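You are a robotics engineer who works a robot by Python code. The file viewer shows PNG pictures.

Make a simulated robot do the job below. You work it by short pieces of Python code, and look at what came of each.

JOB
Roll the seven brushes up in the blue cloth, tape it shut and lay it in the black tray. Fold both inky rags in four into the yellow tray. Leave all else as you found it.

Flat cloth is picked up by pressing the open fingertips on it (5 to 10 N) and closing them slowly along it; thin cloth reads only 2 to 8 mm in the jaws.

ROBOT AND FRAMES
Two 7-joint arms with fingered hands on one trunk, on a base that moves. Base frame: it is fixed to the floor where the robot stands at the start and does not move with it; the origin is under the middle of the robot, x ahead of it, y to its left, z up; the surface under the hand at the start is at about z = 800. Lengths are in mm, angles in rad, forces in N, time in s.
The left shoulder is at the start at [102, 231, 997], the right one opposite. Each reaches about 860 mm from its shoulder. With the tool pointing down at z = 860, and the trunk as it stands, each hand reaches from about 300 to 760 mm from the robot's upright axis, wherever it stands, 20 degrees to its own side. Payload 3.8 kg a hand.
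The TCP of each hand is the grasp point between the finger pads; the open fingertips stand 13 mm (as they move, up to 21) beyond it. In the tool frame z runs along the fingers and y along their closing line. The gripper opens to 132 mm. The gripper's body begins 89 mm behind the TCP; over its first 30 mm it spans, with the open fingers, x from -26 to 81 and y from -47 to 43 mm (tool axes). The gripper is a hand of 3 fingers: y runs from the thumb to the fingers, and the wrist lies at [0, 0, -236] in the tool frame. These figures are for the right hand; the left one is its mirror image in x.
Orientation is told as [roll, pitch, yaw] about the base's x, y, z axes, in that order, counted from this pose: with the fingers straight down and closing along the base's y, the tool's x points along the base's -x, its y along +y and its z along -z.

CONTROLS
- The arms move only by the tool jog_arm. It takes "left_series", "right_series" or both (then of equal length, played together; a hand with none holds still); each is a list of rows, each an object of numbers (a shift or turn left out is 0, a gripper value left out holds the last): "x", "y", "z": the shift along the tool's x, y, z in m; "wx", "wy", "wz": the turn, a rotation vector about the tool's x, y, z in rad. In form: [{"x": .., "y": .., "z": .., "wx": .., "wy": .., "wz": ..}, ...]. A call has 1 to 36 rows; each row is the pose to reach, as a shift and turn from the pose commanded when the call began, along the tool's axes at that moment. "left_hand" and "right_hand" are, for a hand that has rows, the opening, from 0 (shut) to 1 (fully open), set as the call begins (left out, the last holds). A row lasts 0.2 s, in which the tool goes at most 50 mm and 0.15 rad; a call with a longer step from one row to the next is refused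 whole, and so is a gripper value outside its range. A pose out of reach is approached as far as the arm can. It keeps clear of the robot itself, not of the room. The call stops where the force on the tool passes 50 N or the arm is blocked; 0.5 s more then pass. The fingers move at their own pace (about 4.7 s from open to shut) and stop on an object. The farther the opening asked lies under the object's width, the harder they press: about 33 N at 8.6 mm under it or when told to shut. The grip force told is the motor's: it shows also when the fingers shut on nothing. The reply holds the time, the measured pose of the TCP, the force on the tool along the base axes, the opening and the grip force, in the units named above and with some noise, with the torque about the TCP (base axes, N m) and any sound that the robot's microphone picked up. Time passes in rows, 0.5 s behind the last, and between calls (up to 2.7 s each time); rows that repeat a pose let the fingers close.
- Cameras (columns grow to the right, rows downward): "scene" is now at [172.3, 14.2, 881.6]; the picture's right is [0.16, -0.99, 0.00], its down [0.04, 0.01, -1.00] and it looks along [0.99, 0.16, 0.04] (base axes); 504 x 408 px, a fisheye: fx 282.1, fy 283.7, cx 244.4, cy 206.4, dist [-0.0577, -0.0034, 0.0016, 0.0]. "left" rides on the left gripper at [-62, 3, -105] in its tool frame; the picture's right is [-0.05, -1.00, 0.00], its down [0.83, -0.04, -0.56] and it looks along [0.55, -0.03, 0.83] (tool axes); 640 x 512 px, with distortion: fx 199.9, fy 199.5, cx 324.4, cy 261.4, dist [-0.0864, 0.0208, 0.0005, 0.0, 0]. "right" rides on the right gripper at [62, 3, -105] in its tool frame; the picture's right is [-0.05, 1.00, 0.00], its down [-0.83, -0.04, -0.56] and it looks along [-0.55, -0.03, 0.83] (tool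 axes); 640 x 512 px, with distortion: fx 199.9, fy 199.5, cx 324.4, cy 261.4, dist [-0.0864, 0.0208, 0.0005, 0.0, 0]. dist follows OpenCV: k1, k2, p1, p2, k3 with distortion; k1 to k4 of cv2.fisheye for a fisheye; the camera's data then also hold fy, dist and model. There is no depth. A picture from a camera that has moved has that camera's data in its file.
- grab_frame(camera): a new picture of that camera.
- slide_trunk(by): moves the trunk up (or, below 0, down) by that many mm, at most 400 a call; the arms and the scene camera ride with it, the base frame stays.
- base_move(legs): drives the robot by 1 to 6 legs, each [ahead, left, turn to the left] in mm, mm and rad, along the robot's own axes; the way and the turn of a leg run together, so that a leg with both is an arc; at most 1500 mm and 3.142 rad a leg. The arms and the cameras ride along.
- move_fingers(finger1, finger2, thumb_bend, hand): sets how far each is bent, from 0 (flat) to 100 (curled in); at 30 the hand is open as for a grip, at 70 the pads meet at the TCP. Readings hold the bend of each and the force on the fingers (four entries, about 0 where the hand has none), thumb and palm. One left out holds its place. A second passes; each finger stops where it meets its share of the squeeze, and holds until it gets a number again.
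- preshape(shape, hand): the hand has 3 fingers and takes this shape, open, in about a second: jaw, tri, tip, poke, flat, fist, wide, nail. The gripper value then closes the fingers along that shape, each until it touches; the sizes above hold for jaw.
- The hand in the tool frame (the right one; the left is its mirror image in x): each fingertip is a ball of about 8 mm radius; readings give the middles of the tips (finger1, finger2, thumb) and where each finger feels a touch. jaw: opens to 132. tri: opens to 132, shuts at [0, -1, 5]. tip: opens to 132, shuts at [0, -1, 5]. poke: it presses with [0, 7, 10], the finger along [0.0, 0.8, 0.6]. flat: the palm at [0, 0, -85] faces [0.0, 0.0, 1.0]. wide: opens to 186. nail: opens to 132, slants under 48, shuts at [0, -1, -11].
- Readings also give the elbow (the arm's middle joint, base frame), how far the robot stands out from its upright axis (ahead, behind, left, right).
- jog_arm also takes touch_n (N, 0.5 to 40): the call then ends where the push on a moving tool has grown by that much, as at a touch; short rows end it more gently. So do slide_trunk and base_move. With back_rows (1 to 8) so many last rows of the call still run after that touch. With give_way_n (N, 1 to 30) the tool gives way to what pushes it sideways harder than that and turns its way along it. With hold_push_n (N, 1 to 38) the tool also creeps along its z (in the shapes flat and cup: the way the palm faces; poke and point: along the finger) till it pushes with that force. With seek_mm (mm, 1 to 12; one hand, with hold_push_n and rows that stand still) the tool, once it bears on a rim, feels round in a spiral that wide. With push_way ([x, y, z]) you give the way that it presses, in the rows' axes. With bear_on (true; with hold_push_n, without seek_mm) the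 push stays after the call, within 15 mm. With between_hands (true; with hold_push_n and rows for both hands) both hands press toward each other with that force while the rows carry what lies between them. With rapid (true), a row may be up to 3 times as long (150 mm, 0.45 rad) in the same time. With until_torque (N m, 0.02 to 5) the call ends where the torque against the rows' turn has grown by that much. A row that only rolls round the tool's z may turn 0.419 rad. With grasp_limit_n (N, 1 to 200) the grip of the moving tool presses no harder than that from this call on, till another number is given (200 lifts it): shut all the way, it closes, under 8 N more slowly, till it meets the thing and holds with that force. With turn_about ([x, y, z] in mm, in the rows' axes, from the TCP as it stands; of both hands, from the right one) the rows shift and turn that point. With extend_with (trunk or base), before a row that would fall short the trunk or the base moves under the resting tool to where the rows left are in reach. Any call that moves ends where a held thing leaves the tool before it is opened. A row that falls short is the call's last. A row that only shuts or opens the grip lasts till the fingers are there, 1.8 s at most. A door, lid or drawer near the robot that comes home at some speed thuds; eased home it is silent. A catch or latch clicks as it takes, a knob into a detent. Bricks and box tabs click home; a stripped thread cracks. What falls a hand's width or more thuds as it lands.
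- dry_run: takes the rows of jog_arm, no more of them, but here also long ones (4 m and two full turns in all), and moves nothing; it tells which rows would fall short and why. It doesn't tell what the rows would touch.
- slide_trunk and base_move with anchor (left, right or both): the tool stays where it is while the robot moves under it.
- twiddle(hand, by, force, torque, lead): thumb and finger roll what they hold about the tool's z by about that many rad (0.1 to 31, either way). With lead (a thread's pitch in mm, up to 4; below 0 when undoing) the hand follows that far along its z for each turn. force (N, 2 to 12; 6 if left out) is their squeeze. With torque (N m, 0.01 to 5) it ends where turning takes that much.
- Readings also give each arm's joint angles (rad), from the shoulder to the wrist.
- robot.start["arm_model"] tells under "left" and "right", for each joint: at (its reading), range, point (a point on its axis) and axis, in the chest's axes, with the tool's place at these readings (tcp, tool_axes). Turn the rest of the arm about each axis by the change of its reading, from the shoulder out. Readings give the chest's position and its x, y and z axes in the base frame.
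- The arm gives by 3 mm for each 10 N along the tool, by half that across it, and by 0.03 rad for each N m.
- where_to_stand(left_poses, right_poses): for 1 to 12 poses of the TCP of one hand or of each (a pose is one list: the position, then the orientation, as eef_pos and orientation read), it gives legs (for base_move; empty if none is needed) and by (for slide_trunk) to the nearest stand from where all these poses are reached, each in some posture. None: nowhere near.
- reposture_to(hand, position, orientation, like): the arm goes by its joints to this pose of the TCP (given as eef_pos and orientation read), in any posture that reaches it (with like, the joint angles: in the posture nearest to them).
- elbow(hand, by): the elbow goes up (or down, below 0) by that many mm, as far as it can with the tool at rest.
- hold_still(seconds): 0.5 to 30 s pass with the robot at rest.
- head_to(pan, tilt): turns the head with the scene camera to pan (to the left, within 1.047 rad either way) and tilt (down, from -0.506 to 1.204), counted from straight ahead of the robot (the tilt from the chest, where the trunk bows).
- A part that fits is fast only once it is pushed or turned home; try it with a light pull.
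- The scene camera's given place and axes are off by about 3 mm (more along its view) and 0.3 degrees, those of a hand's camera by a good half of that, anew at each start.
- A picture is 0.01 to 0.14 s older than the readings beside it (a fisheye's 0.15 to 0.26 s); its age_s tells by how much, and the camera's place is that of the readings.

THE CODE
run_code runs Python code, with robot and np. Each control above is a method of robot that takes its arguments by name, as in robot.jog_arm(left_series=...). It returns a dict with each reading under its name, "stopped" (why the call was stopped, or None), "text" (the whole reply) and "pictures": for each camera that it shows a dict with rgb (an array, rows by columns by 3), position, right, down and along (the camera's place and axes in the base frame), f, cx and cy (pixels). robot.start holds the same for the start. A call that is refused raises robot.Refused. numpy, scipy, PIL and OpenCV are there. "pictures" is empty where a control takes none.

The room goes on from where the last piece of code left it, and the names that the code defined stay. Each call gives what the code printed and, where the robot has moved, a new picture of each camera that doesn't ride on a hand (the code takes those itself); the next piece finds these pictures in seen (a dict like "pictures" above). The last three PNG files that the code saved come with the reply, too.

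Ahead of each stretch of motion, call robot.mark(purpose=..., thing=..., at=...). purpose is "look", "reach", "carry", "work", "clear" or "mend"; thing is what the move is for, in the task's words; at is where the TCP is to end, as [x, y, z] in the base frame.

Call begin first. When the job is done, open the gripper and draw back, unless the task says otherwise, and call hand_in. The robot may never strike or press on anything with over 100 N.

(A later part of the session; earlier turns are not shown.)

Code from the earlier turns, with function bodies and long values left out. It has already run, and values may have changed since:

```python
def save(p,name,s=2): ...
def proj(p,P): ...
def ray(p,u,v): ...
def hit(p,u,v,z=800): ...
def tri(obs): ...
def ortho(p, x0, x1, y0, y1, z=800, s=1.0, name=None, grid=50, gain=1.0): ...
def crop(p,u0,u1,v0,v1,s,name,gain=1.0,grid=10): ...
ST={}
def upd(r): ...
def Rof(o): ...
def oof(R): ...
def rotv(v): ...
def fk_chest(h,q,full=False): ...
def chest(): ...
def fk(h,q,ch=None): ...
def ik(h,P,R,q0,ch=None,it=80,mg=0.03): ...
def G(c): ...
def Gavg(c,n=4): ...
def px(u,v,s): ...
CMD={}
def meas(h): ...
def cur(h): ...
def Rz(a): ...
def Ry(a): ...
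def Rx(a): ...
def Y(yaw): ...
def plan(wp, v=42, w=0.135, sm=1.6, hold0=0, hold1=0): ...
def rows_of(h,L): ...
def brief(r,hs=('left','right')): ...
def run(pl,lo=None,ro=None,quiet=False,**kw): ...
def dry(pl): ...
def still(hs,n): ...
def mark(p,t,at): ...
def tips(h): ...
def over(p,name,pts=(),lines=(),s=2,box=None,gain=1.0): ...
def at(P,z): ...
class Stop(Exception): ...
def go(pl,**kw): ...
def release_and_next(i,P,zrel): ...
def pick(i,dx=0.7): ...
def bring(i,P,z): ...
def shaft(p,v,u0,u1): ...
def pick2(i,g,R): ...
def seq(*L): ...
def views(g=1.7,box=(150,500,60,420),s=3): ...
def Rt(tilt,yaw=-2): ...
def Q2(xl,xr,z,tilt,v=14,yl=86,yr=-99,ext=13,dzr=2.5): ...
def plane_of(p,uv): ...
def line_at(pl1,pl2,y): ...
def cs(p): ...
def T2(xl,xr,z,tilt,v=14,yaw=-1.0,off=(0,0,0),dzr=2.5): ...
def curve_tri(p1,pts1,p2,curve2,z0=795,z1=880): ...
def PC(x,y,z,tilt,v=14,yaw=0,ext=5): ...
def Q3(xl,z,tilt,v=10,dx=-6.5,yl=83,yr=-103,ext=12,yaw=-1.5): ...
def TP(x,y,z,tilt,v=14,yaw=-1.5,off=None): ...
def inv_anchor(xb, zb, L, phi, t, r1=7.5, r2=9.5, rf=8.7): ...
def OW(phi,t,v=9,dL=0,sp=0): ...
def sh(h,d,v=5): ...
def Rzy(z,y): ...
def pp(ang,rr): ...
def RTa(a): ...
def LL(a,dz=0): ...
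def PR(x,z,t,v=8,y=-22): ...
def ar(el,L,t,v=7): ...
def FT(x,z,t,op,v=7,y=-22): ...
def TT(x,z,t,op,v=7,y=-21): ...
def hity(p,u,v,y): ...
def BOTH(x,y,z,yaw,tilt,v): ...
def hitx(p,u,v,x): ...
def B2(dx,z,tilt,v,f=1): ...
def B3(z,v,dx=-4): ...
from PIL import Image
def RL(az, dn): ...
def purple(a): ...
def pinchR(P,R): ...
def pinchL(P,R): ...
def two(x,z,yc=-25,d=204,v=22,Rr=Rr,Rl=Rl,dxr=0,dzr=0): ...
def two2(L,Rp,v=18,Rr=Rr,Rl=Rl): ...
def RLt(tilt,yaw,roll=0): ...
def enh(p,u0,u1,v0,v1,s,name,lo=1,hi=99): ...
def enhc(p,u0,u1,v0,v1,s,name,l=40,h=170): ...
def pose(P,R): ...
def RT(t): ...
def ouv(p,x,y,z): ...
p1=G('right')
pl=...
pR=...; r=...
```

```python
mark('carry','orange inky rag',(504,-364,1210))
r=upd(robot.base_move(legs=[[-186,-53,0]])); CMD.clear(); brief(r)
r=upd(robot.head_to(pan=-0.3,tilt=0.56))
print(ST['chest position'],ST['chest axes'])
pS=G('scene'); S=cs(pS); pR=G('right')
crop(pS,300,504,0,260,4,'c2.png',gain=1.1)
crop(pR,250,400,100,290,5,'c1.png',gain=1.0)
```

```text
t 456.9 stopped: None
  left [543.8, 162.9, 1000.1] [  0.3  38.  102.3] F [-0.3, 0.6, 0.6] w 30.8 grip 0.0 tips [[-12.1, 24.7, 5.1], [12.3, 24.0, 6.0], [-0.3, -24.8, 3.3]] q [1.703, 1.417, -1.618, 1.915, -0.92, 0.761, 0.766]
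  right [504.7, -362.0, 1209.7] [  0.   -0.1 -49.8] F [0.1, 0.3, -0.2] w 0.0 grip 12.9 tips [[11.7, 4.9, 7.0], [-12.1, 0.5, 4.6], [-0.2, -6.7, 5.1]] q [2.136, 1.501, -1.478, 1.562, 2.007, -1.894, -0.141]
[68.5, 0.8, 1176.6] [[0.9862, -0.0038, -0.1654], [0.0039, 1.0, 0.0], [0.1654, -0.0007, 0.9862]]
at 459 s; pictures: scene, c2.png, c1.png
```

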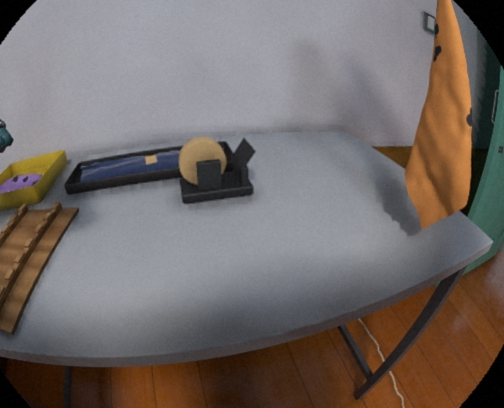

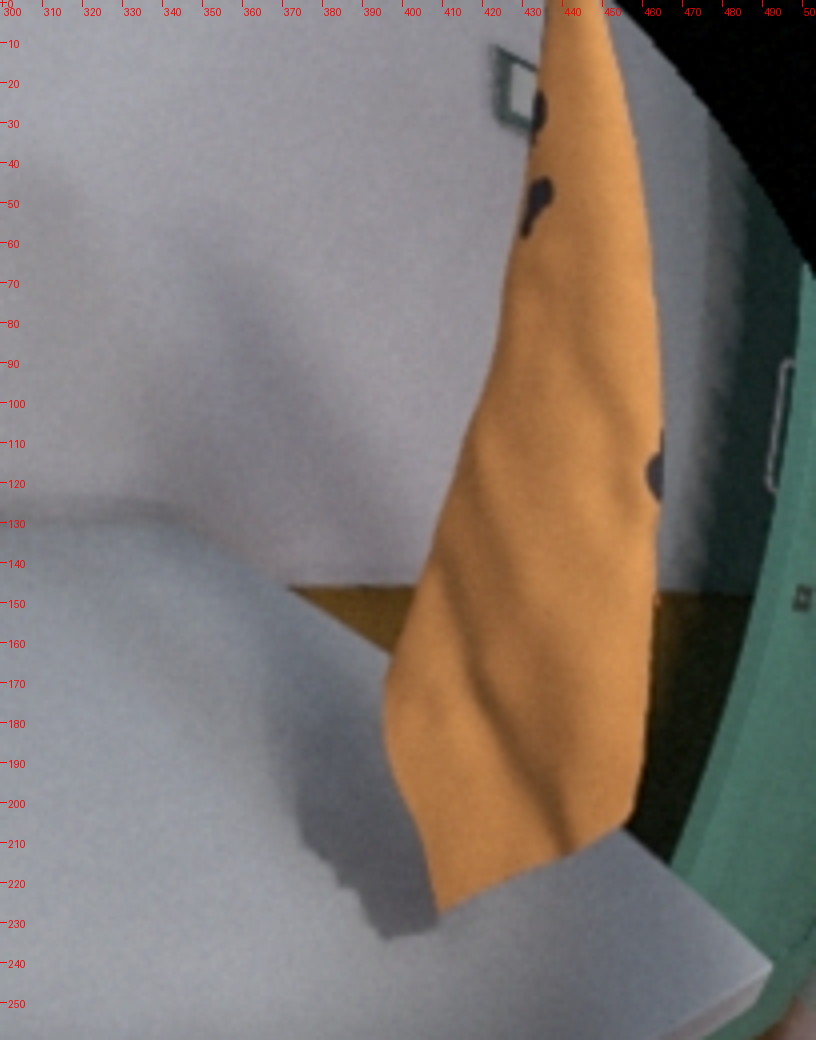

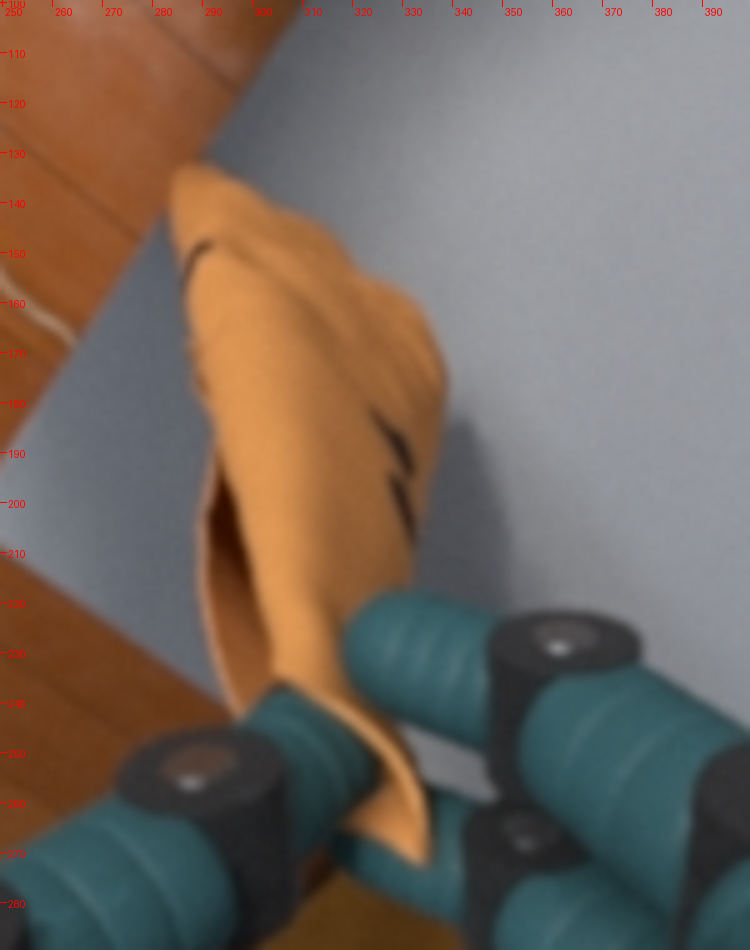

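```python
pS=Gavg('scene',2); S=cs(pS); pR=Gavg('right',2)
crop(pS,370,490,100,250,6,'c2.png',gain=1.1)
P0,R0=meas('right')
for q in [(331,161),(338,175),(320,152),(305,141),(287,133)]:
    for s in [(409,227),(395,178),(457,203)]:
        X,e=tri([(S,*s),(pR,*q)])
        if e[0]<8: print(q,s,X.round(),e,round(np.linalg.norm(X-P0)))
print(hit(S,409,227,800))
pl=plan({'right':[((515,-220,1230),Y(-110),30),((525,-80,1240),Y(-172),30)],'left':[((490,110,1000),RL(-68,32)),((455,55,990),RL(-58,14))]},w=0.145,sm=4.7)
r=dry(pl)
```

```text
(338, 175) (395, 178) [ 536. -357.  878.] [0.9 0.9] 334
(320, 152) (409, 227) [ 479. -350.  826.] [2.7 2.7] 385
(287, 133) (457, 203) [ 413. -353.  906.] [0.7 0.7] 317
[ 501.4538729 -390.2177665  800.       ]
dry 20 rows: every row is in reach
left fingertips at the last pose, as now bent (base frame): [[436.0, 41.0, 977.0], [439.0, 35.0, 1000.0], [478.0, 65.0, 989.0]]
right fingertips at the last pose, as now bent (base frame): [[538.0, -83.0, 1233.0], [514.0, -83.0, 1236.0], [525.0, -73.0, 1235.0]]
at 463 s; pictures: scene, c2.png
```

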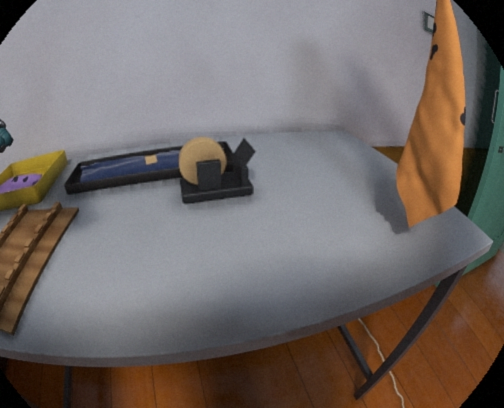

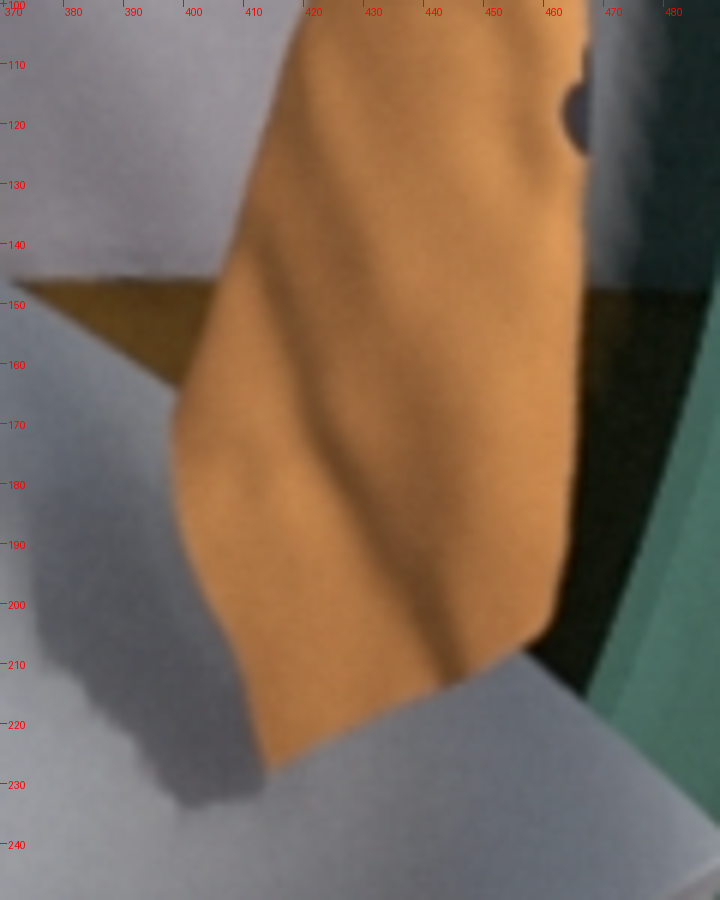

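```python
mark('reach','orange inky rag',(455,55,990))
r=go(pl)
pS=G('scene'); S=cs(pS); pR=G('right'); pL=G('left')
crop(pS,120,380,0,280,4,'c2.png',gain=1.1)
crop(pR,250,400,100,290,5,'c1.png',gain=1.0)
crop(pL,220,460,100,380,4,'c3.png',gain=1.2)
```

```text
t 467.2 stopped: None
  right [525.6, -79.8, 1240.0] [   0.1   -0.2 -171.8] F [-0.1, 0.0, -0.2] w 0.0 grip 13.2 tips [[11.7, 4.9, 7.0], [-11.9, 0.7, 4.0], [-0.2, -6.7, 5.1]] q [2.433, 0.843, -1.71, 1.339, 2.304, -1.695, 2.368]
  left [454.8, 55.3, 989.6] [  0.6  75.8 122.7] F [-1.1, 1.4, 1.2] w 30.8 grip 0.1 tips [[-12.1, 24.7, 5.1], [12.3, 24.0, 6.0], [-0.3, -24.8, 3.3]] q [1.653, 1.299, -2.115, 2.459, -0.988, -0.665, 0.73]
  >> left joints allow a turn about the tool's z of: [3.84, -5.236]
  >> right joints allow a turn about the tool's z of: [0.873, -5.585]
at 468 s; pictures: scene, c2.png, c1.png, c3.png
```

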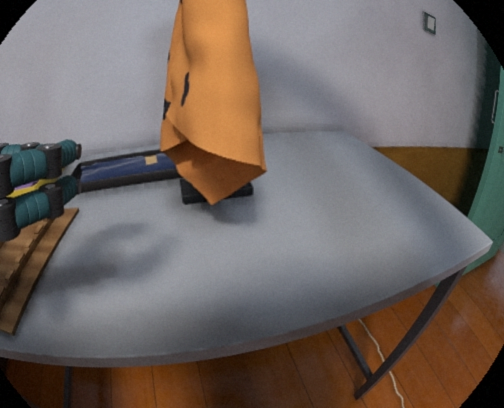

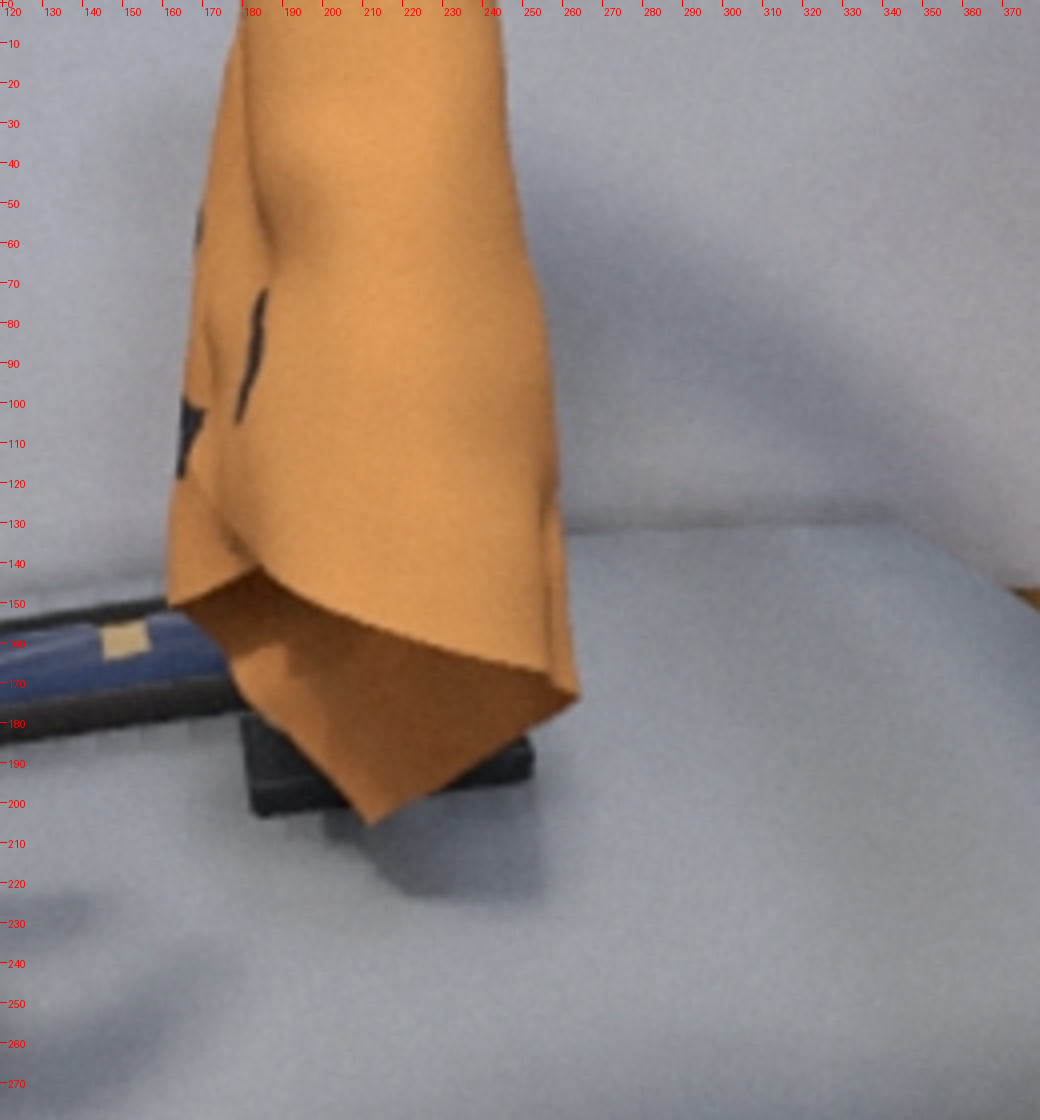

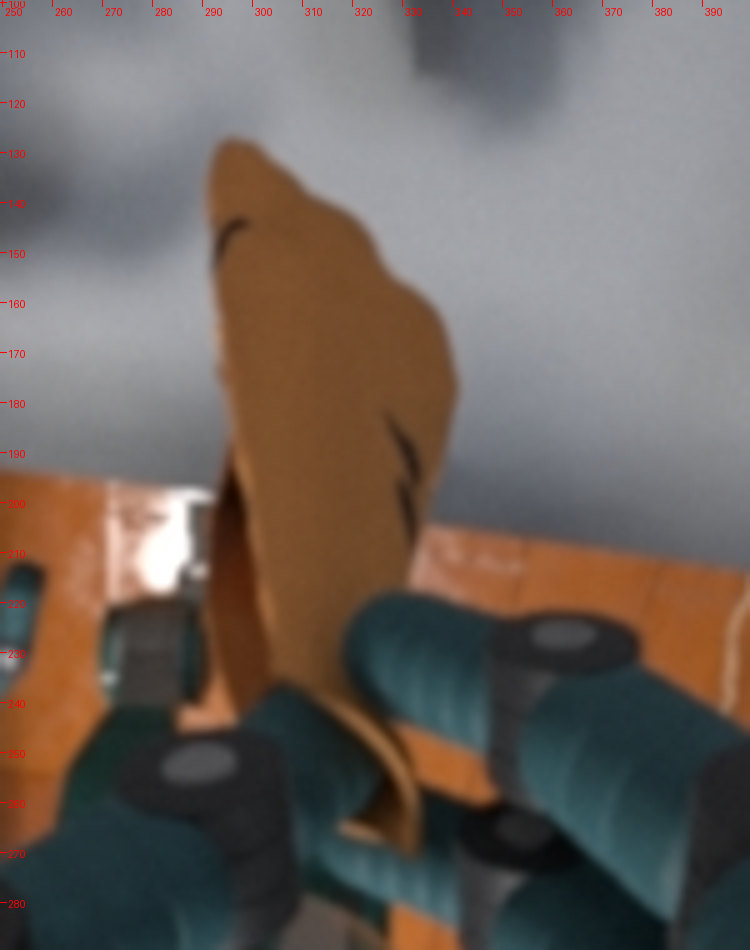

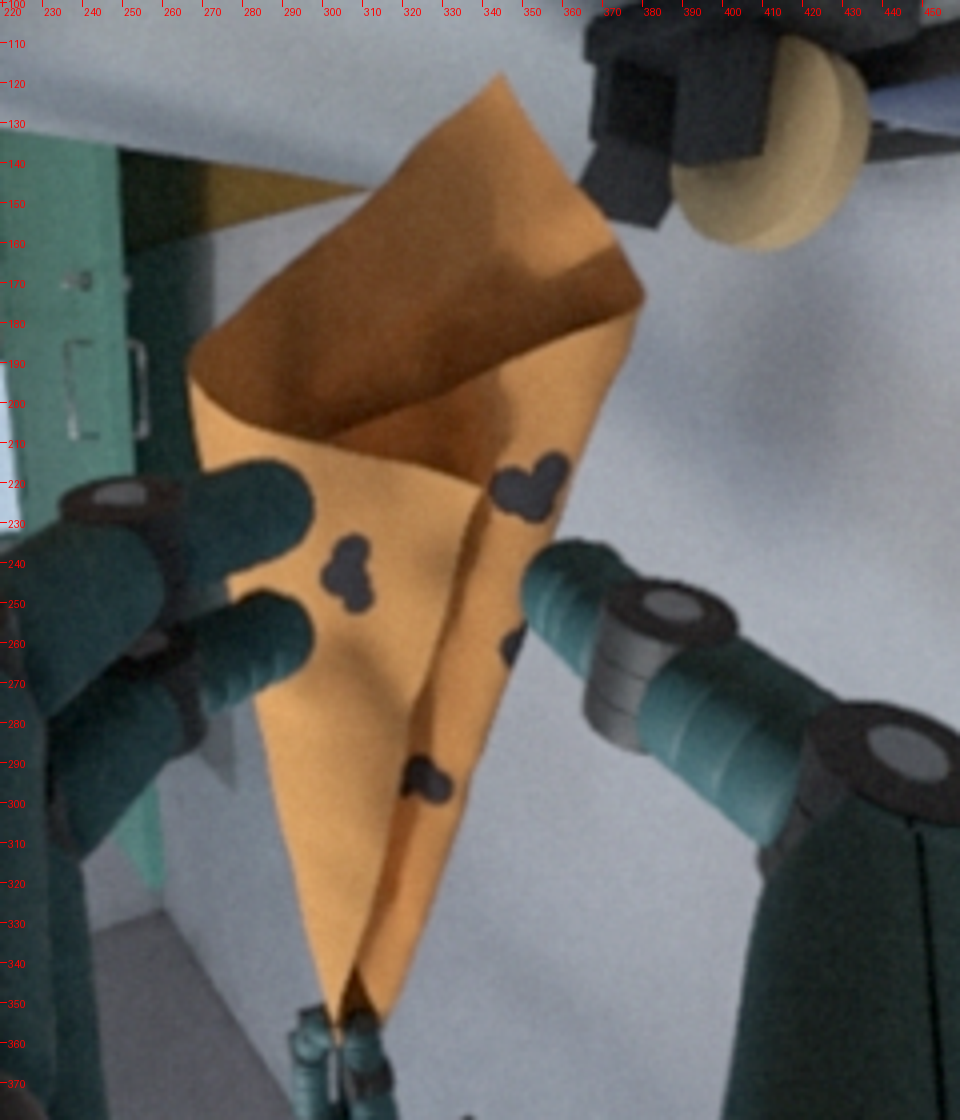

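```python
L=[]
for i in range(6):
    p=G('left'); a=p['rgb'].astype(float); m=(a[...,0]>a[...,2]*1.5)[105:140,320:370]; ys,xs=np.nonzero(m); L.append((int(xs[ys.argmin()])+320,int(ys.min())+105))
print(L)
pS=G('scene'); S=cs(pS); pL=G('left'); pR=G('right')
crop(pS,140,230,40,180,8,'c2.png',gain=1.0)
crop(pL,255,395,160,310,7,'c3.png',gain=1.1)
```

```text
[(343, 120), (343, 120), (344, 119), (345, 119), (343, 120), (345, 119)]
at 468 s; pictures: c2.png, c3.png
```

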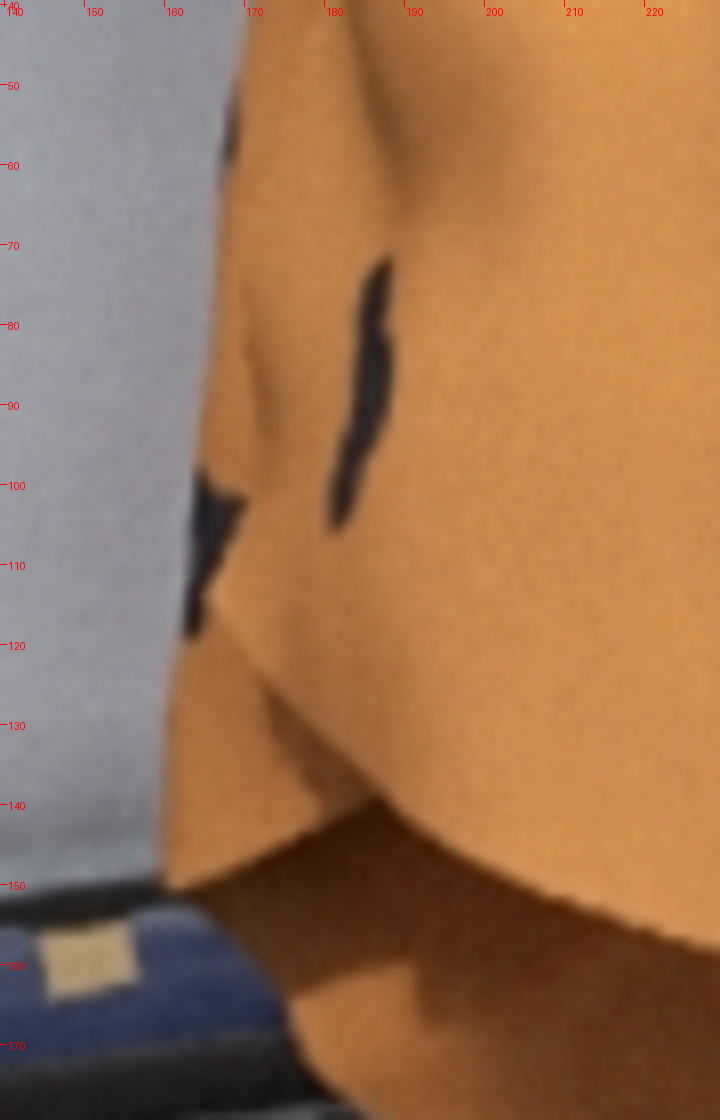

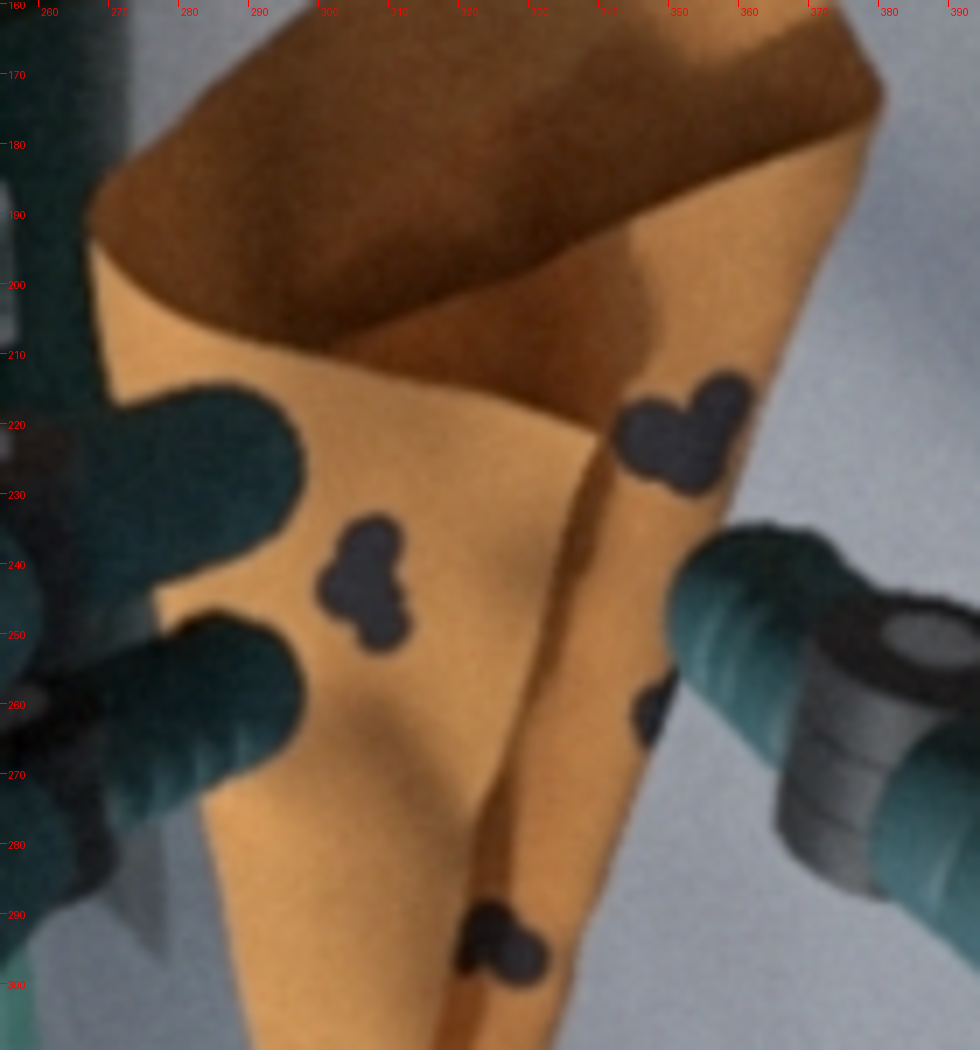

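```python
Gc=tri([(S,165.3,114),(pL,340,221.5)]); print('G',Gc,np.linalg.norm(Gc[0]-meas('right')[0]))
def ctri(p1,pts1,p2,curve2,d0=120,d1=450):
    C=np.array(curve2,float); t=np.linspace(0,len(C)-1,400); Cd=np.stack([np.interp(t,np.arange(len(C)),C[:,k]) for k in(0,1)],1); out=[]
    for u,v in pts1:
        P=p1['position']+np.outer(np.linspace(d0,d1,661),ray(p1,u,v)); D=np.linalg.norm(proj(p2,P)[:,None]-Cd[None],axis=2).min(1); k=D.argmin(); out.append(np.r_[P[k],D[k]])
    return np.array(out).round(1)
print('G wing bottom edge',ctri(pL,[(340,221.5),(325,216),(310,212),(295,208.5),(282,204),(272,198)],S,[(165.3,114),(172,124),(180,132),(187,139),(195,146),(210,153),(230,159),(257,167)]))
print('E wing bottom edge',ctri(pL,[(379,176),(360,183),(343,191),(330,198)],S,[(160,151),(170,147),(180,142),(187,139),(200,132)]))
print('blotG',tri([(S,185,88),(pL,307,242)]),'blotE',tri([(S,165,104),(pL,352,226)]), tri([(S,163,118),(pL,358,214)]))
print('G free edge',ctri(pL,[(336,231),(332.5,246),(329,261)],S,[(165.3,114),(170,103),(173,94),(171,80),(169.5,70)]))
```

```text
G (array([533.52793727, -31.93121475, 989.53558222]), array([1.5, 1.5])) 255.12094654313447
G wing bottom edge [[533.6 -33.  988.2   0.1]
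 [516.  -38.4 982.3   0.2]
 [499.7 -44.1 978.3   0.1]
 [484.1 -49.5 974.9   0. ]
 [473.  -59.  970.9   0.2]
 [467.  -73.7 965.4   0.1]]
E wing bottom edge [[591.9 -35.5 932.9   3.5]
 [560.3 -34.6 943.7   3.9]
 [535.3 -33.8 954.1   2.7]
 [517.4 -32.6 962.2   0.7]]
blotG (array([ 500.49531399,  -49.15195323, 1015.92649951]), array([2.3, 2.3])) blotE (array([553.22123118, -32.84198949, 995.78153487]), array([1.5, 1.5])) (array([557.96570978, -29.56415819, 980.59895794]), array([1.2, 1.2]))
G free edge [[ 530.9  -35.8  999.8    0.1]
 [ 529.7  -39.  1018.9    0.1]
 [ 523.7  -36.  1036.5    3.7]]
at 468 s; pictures: none, as the robot has not moved
```

```python
pl=plan({'right':[((560,-85,1240),Y(-112),30)],'left':[((492,35,1003),RL(-70,12))]},w=0.145,sm=4.9)
r=dry(pl)
mark('reach','orange inky rag',(492,35,1003))
r=go(pl,lo=26)
```

```text
dry 13 rows: every row is in reach
left fingertips at the last pose, as now bent (base frame): [[470.0, 25.0, 990.0], [472.0, 19.0, 1014.0], [517.0, 40.0, 1002.0]]
right fingertips at the last pose, as now bent (base frame): [[570.0, -76.0, 1233.0], [556.0, -96.0, 1236.0], [554.0, -82.0, 1235.0]]
t 470.6 stopped: None
  right [560.2, -85.3, 1239.8] [  -0.1   -0.3 -112. ] F [-0.5, 0.0, 0.0] w 0.0 grip 13.3 tips [[12.1, 4.3, 6.3], [-12.1, 0.8, 4.5], [-0.2, -6.7, 5.1]] q [2.293, 0.784, -1.529, 1.169, 2.149, -1.813, 1.285]
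  left [492.1, 35.2, 1003.1] [ -0.3  78.1 109.7] F [-1.1, 1.1, 1.5] w 26.8 grip 0.1 tips [[-11.9, 20.9, 5.3], [12.6, 19.8, 5.3], [-0.6, -22.0, 4.0]] q [1.614, 1.276, -1.937, 2.211, -1.59, -0.414, 1.368]
  >> left joints allow a turn about the tool's z of: [4.363, -1.571]
  >> right joints allow a turn about the tool's z of: [2.094, -4.363]
at 471 s; pictures: scene
```

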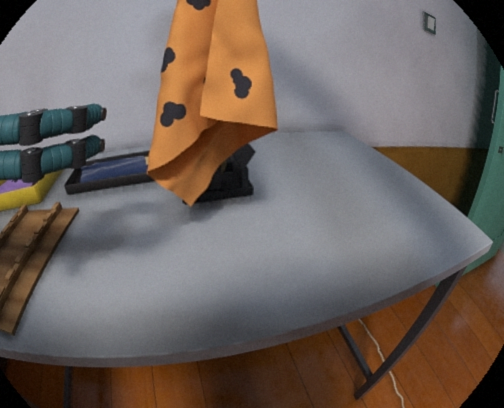

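```python
pS=G('scene'); S=cs(pS); pL=G('left'); pR=G('right')
crop(pS,120,280,20,220,5,'c2.png',gain=1.0)
crop(pL,255,415,130,330,5,'c3.png',gain=1.1)
```

```text
at 472 s; pictures: c2.png, c3.png
```

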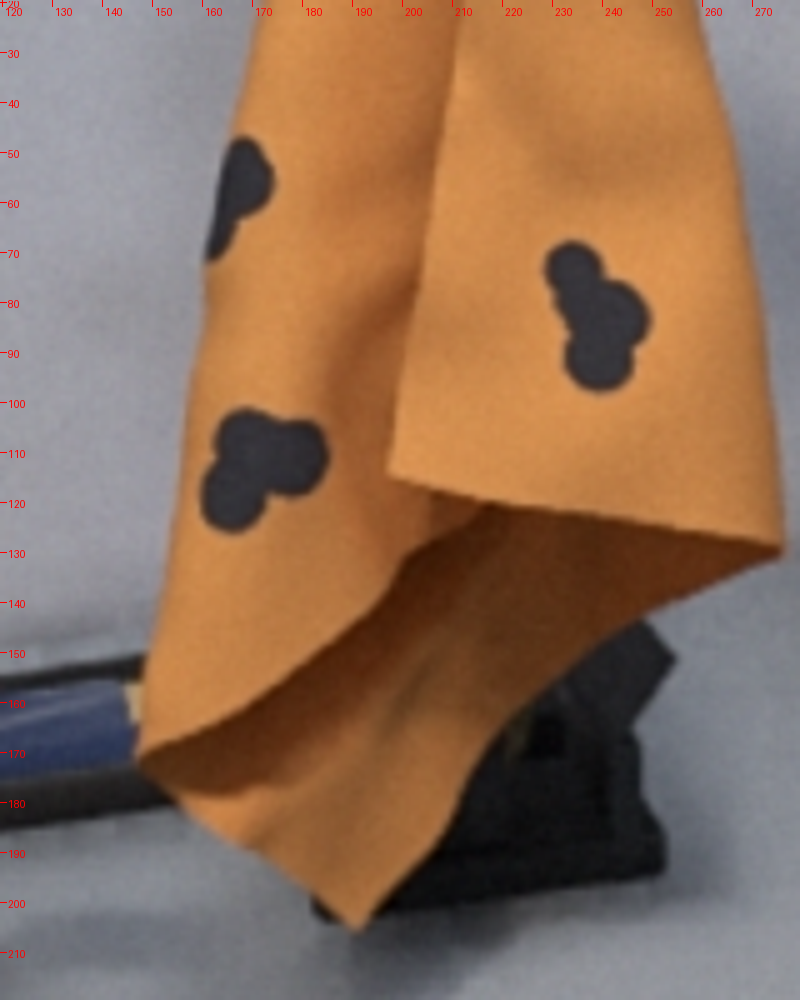

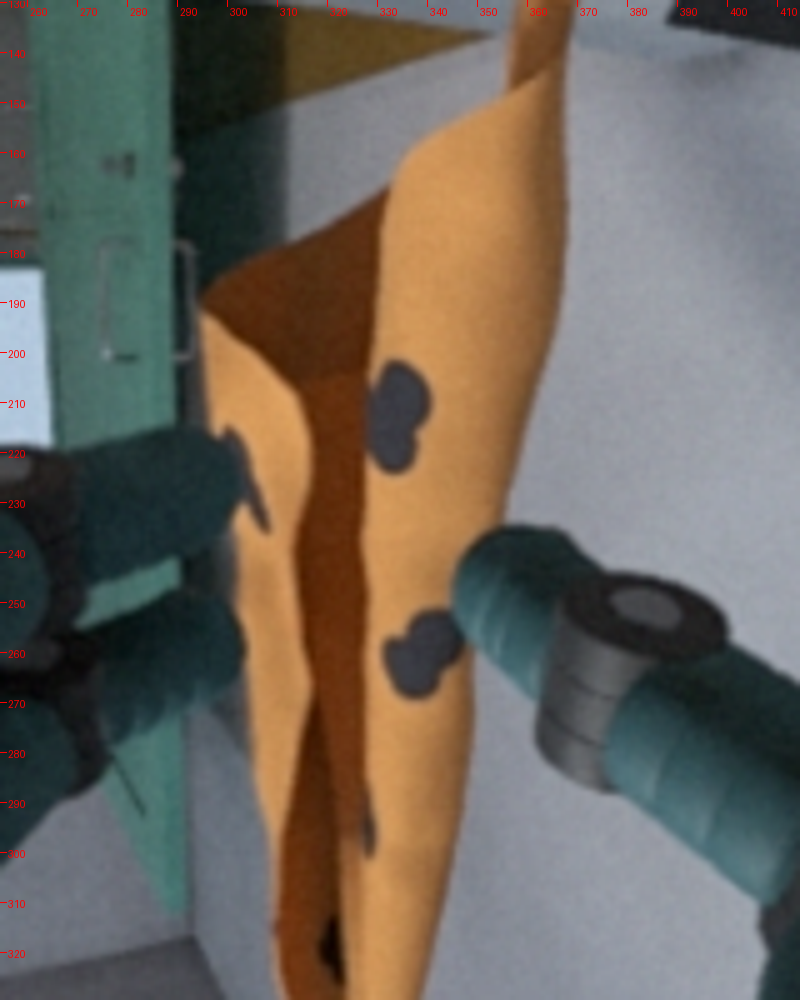

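```python
L=[]
for i in range(6):
    p=G('left'); a=p['rgb'].astype(float); m=(a[...,0]>a[...,2]*1.5)[185:200,280:320]; ys,xs=np.nonzero(m); L.append(int(xs.min())+280)
print(L)
pS=G('scene'); S=cs(pS); pL=G('left')
crop(pS,140,290,40,190,6,'c2.png',gain=1.0)
crop(pL,275,385,140,290,7,'c3.png',gain=1.1)
```

```text
[295, 294, 294, 294, 294, 295]
at 472 s; pictures: c2.png, c3.png
```

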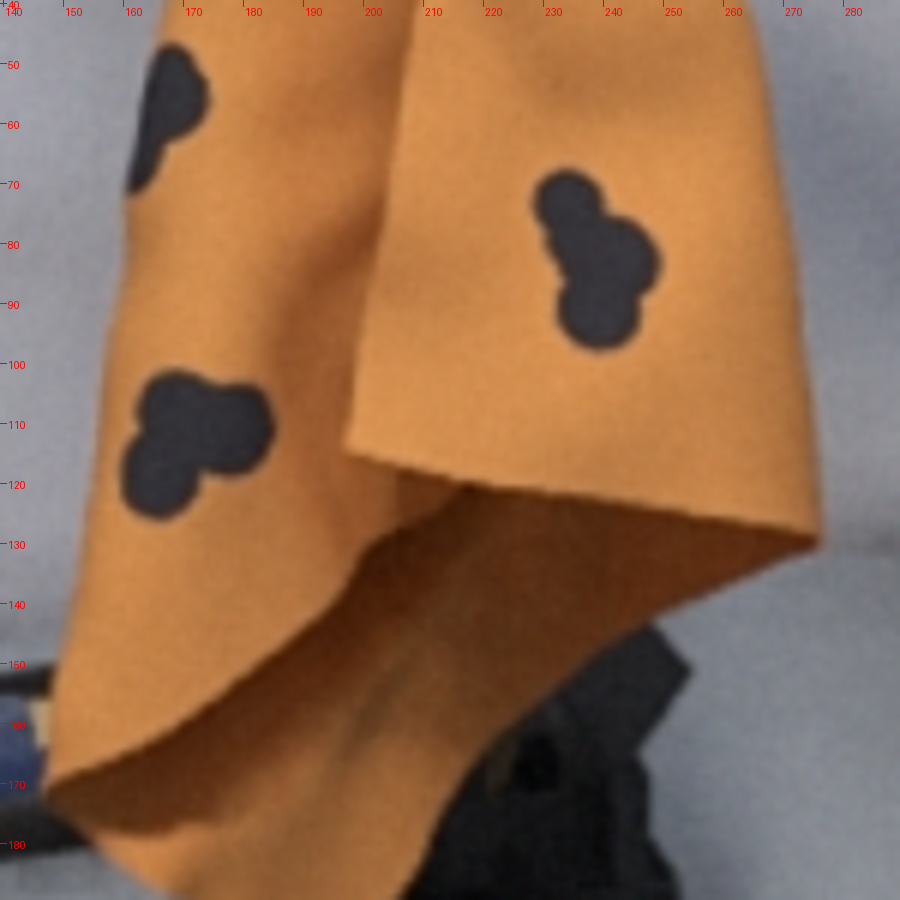

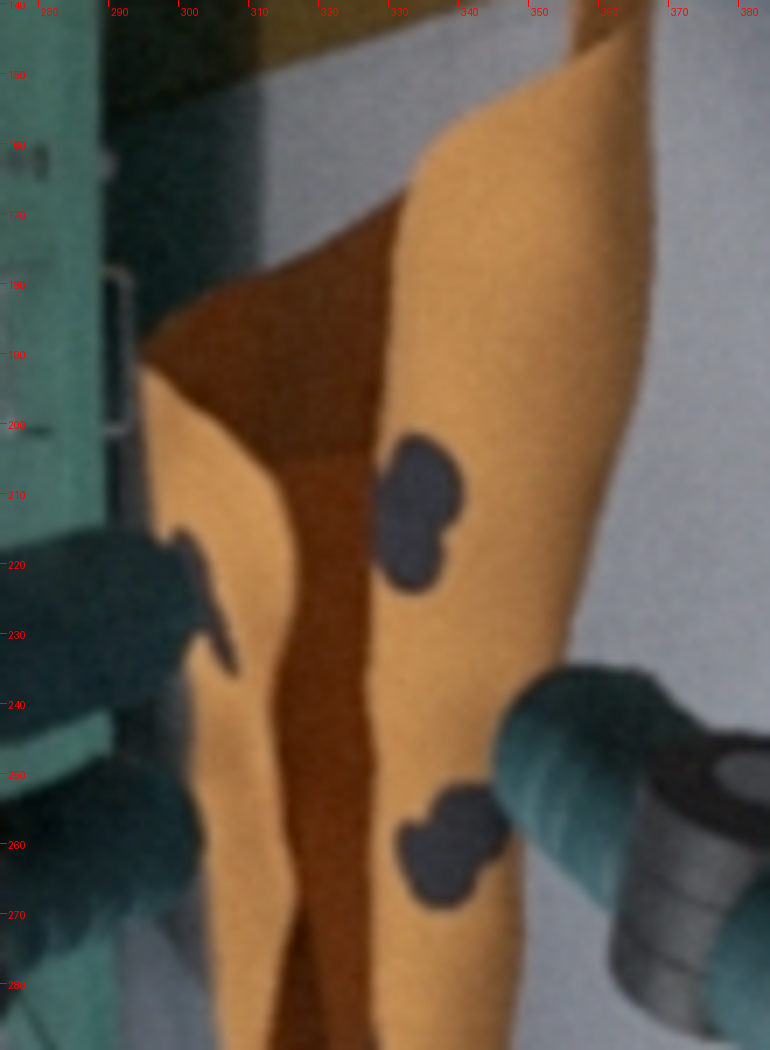

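```python
print('G',tri([(S,197,114.5),(pL,314,208.5)]))
print('free edge',ctri(S,[(198.5,105),(200,95),(202,82),(204.5,65)],pL,[(314,208.5),(316.5,218),(316,227),(314,238),(314,250),(316.5,266)]))
print('bottom',ctri(S,[(210,118),(230,122),(250,125),(272,128)],pL,[(314,208.5),(306,201),(300,196),(294.5,191)]))
print('blotG',tri([(S,238,82),(pL,304.5,226)]))
print('blotE',tri([(S,166,119),(pL,334.5,208)]),tri([(S,168,106),(pL,333,219)]),tri([(S,179,110),(pL,329,213)]),tri([(S,168,55),(pL,337,262)]))
print('E bottom',ctri(S,[(150,169),(165,162),(180,152),(192,143)],pL,[(365,143),(356,149),(345,154),(337,160),(333,166),(331,175)]))
for s in [(185,100),(192,100),(197,100)]: print(s,ctri(S,[s],pL,[(329,200),(327.5,215),(327,235)]))
```

```text
G (array([515.56498169, -59.19692407, 990.3319536 ]), array([0.3, 0.3]))
free edge [[ 518.8  -61.3  998.6    0. ]
 [ 519.6  -63.2 1007.6    0.2]
 [ 519.4  -65.4 1019.5    0.2]
 [ 519.7  -68.1 1035.     0.1]]
bottom [[ 513.6  -70.4  986.5    0.2]
 [ 510.6  -87.9  981.8    0.1]
 [ 508.4 -106.1  977.9    0.1]
 [ 509.1 -128.3  973.2    2.5]]
blotG (array([ 516.36272716,  -97.45534337, 1017.16222862]), array([0.6, 0.6]))
blotE (array([526.75424903, -31.71556588, 986.71469461]), array([0.7, 0.7])) (array([527.40938893, -34.71739474, 998.11759168]), array([1.3, 1.3])) (array([526.78183294, -44.41243689, 993.44729994]), array([0.9, 0.9])) (array([ 536.79838412,  -38.03122566, 1045.70771017]), array([1.8, 1.8]))
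E bottom [[527.4 -10.6 940.1   0. ]
 [522.5 -26.3 946.8   0.1]
 [526.2 -41.9 953.2   0.2]
 [531.8 -54.8 958.7   2.7]]
(185, 100) [[ 527.6  -50.3 1003.     0.1]]
(192, 100) [[ 530.2  -57.1 1001.8    0.1]]
(197, 100) [[ 532.   -62.  1001.     0.2]]
at 472 s; pictures: none, as the robot has not moved
```

```python
R=RL(-62,12)
def thumbTCP(T,R,o=22): return np.array(T,float)-R@np.array([0,-o,4.])
pl=plan({'left':[(thumbTCP((514,-30,1005),R),R,18),(thumbTCP((524,-43,1005),R),R,7),(thumbTCP((539,-49,1005),R),R,5)]},sm=1.6)
r=dry(pl)
mark('reach','orange inky rag',pl['left'][-1][0])
r=go(pl)
pS=G('scene'); S=cs(pS); pL=G('left')
crop(pS,140,290,40,190,6,'c2.png',gain=1.0)
crop(pL,255,415,150,310,6,'c3.png',gain=1.2)
```

```text
dry 12 rows: every row is in reach
left fingertips at the last pose, as now bent (base frame): [[500.0, -68.0, 993.0], [504.0, -71.0, 1017.0], [539.0, -49.0, 1005.0]]
t 474.7 stopped: None
  left [518.1, -55.5, 1005.7] [  0.   78.  118.1] F [-1.1, 1.3, 1.2] w 26.8 grip 0.0 tips [[-11.9, 20.9, 5.3], [12.6, 19.8, 5.3], [-0.6, -22.0, 4.0]] q [1.751, 0.941, -1.972, 2.183, -0.782, -0.648, 0.782]
  >> left joints allow a turn about the tool's z of: [4.189, -5.236]
at 475 s; pictures: scene, c2.png, c3.png
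```

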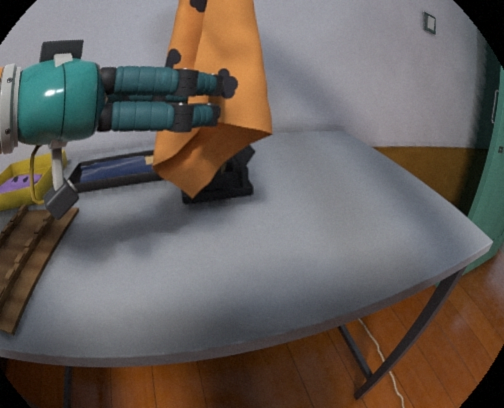

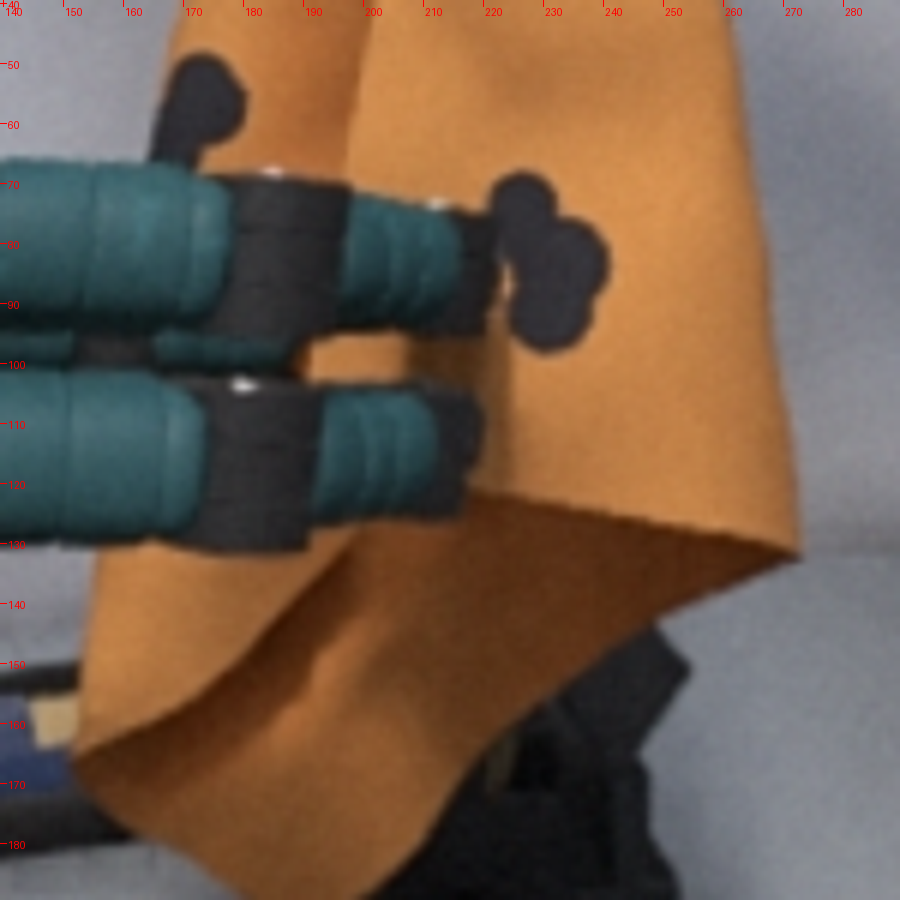

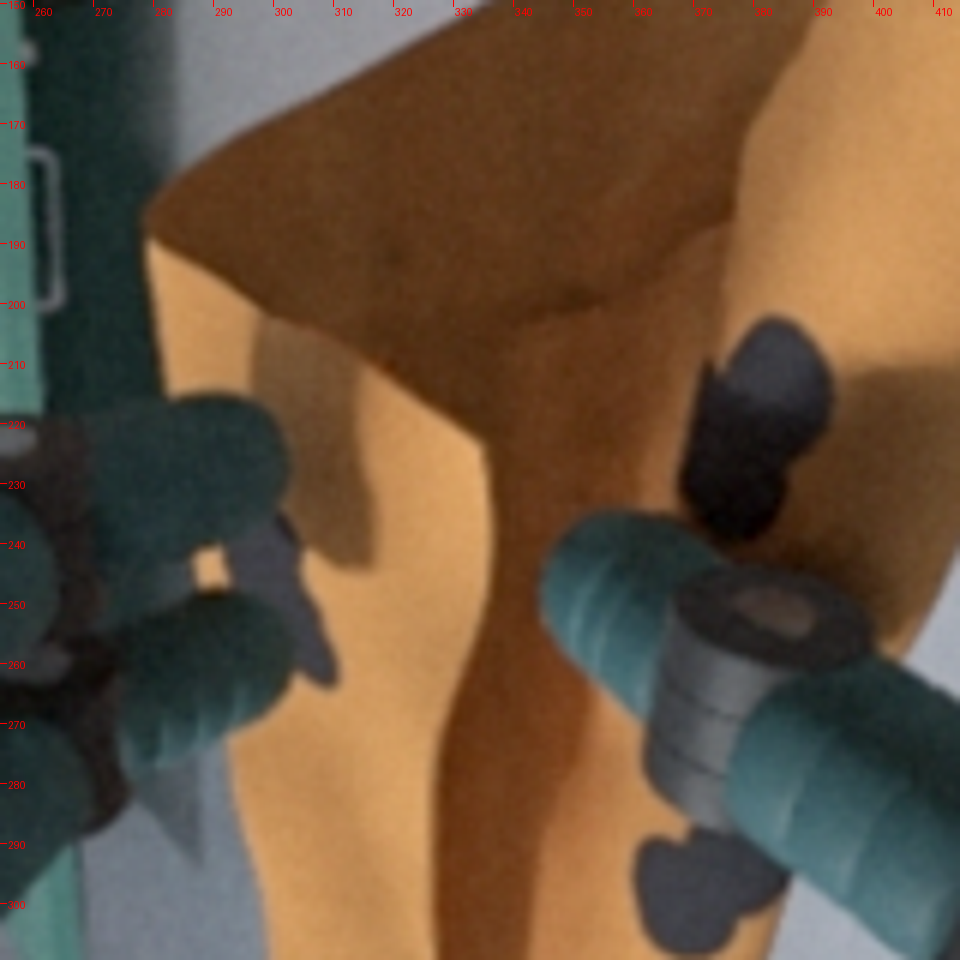

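```python
E1=ctri(S,[(189.5,99)],pL,[(335,224),(336.5,236),(335,250),(331,262)]); print(E1, hitx(pL,335,223.5,E1[0,0]-2))
r=go(plan({'left':[sh('left',(4,-14,1),6)]}),quiet=True)
p1=G('left')
crop(p1,255,415,150,310,5,'c3.png',gain=1.2)
print(tips('left'))
```

```text
[[ 525.3  -54.4 1003.6    0. ]] [523.3        -53.51423925 989.363297  ]
[[ 503.93500513  -81.82671698  994.65714542]
 [ 507.30769815  -85.81034543 1018.61994254]
 [ 542.29231311  -62.58360588 1005.9801132 ]]
at 477 s; pictures: scene, c3.png
```

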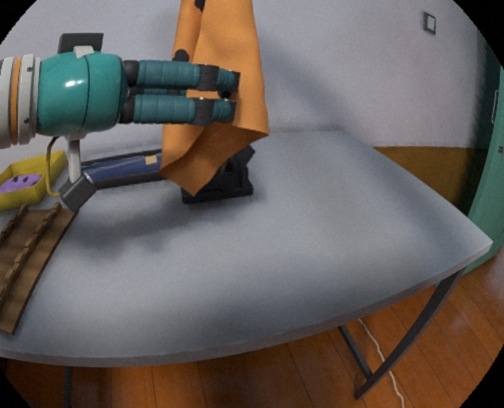

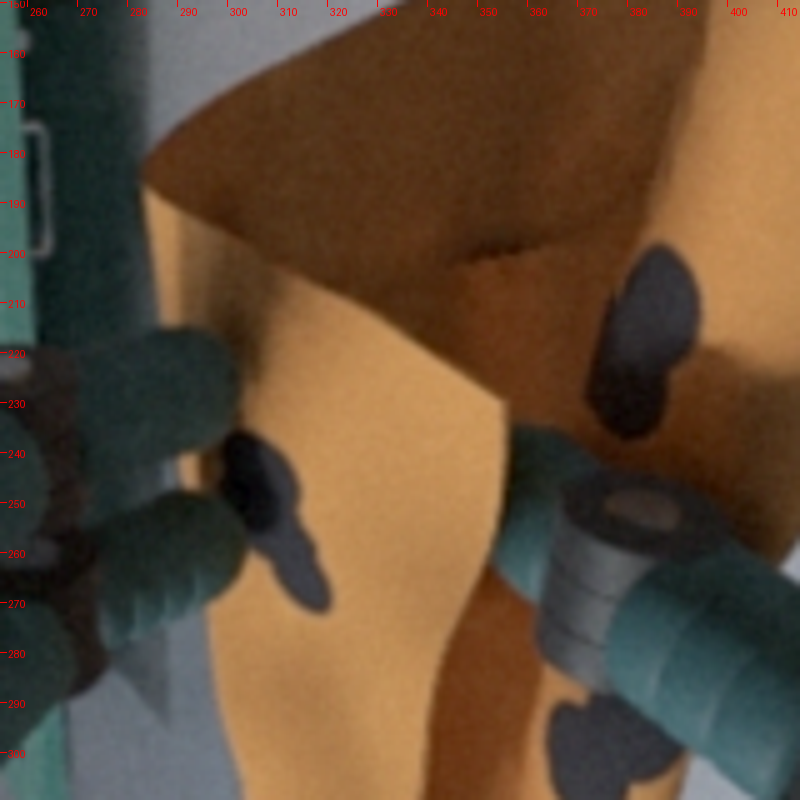

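```python
r=run(still(['left'],1),lo=0,grasp_limit_n=13)
pL=Gavg('left',2)
crop(pL,240,420,150,330,5,'c1.png',gain=1.3)
```

```text
t 479.3 stopped: None
  left [521.1, -69.4, 1007.2] [  0.   77.9 118.1] F [-1.3, 1.1, 1.5] w 0.0 grip 13.6 tips [[-12.8, 6.7, 6.1], [12.0, 5.2, 7.5], [0.1, -4.5, 5.4]] q [1.763, 0.899, -1.962, 2.161, -0.74, -0.656, 0.768]
  >> left_mean force: [-1.27, 1.23, 1.46]
  >> right_mean force: [-0.16, 0.17, -0.1]
  >> left joints allow a turn about the tool's z of: [4.363, -5.061]
at 480 s; pictures: scene, c1.png
```

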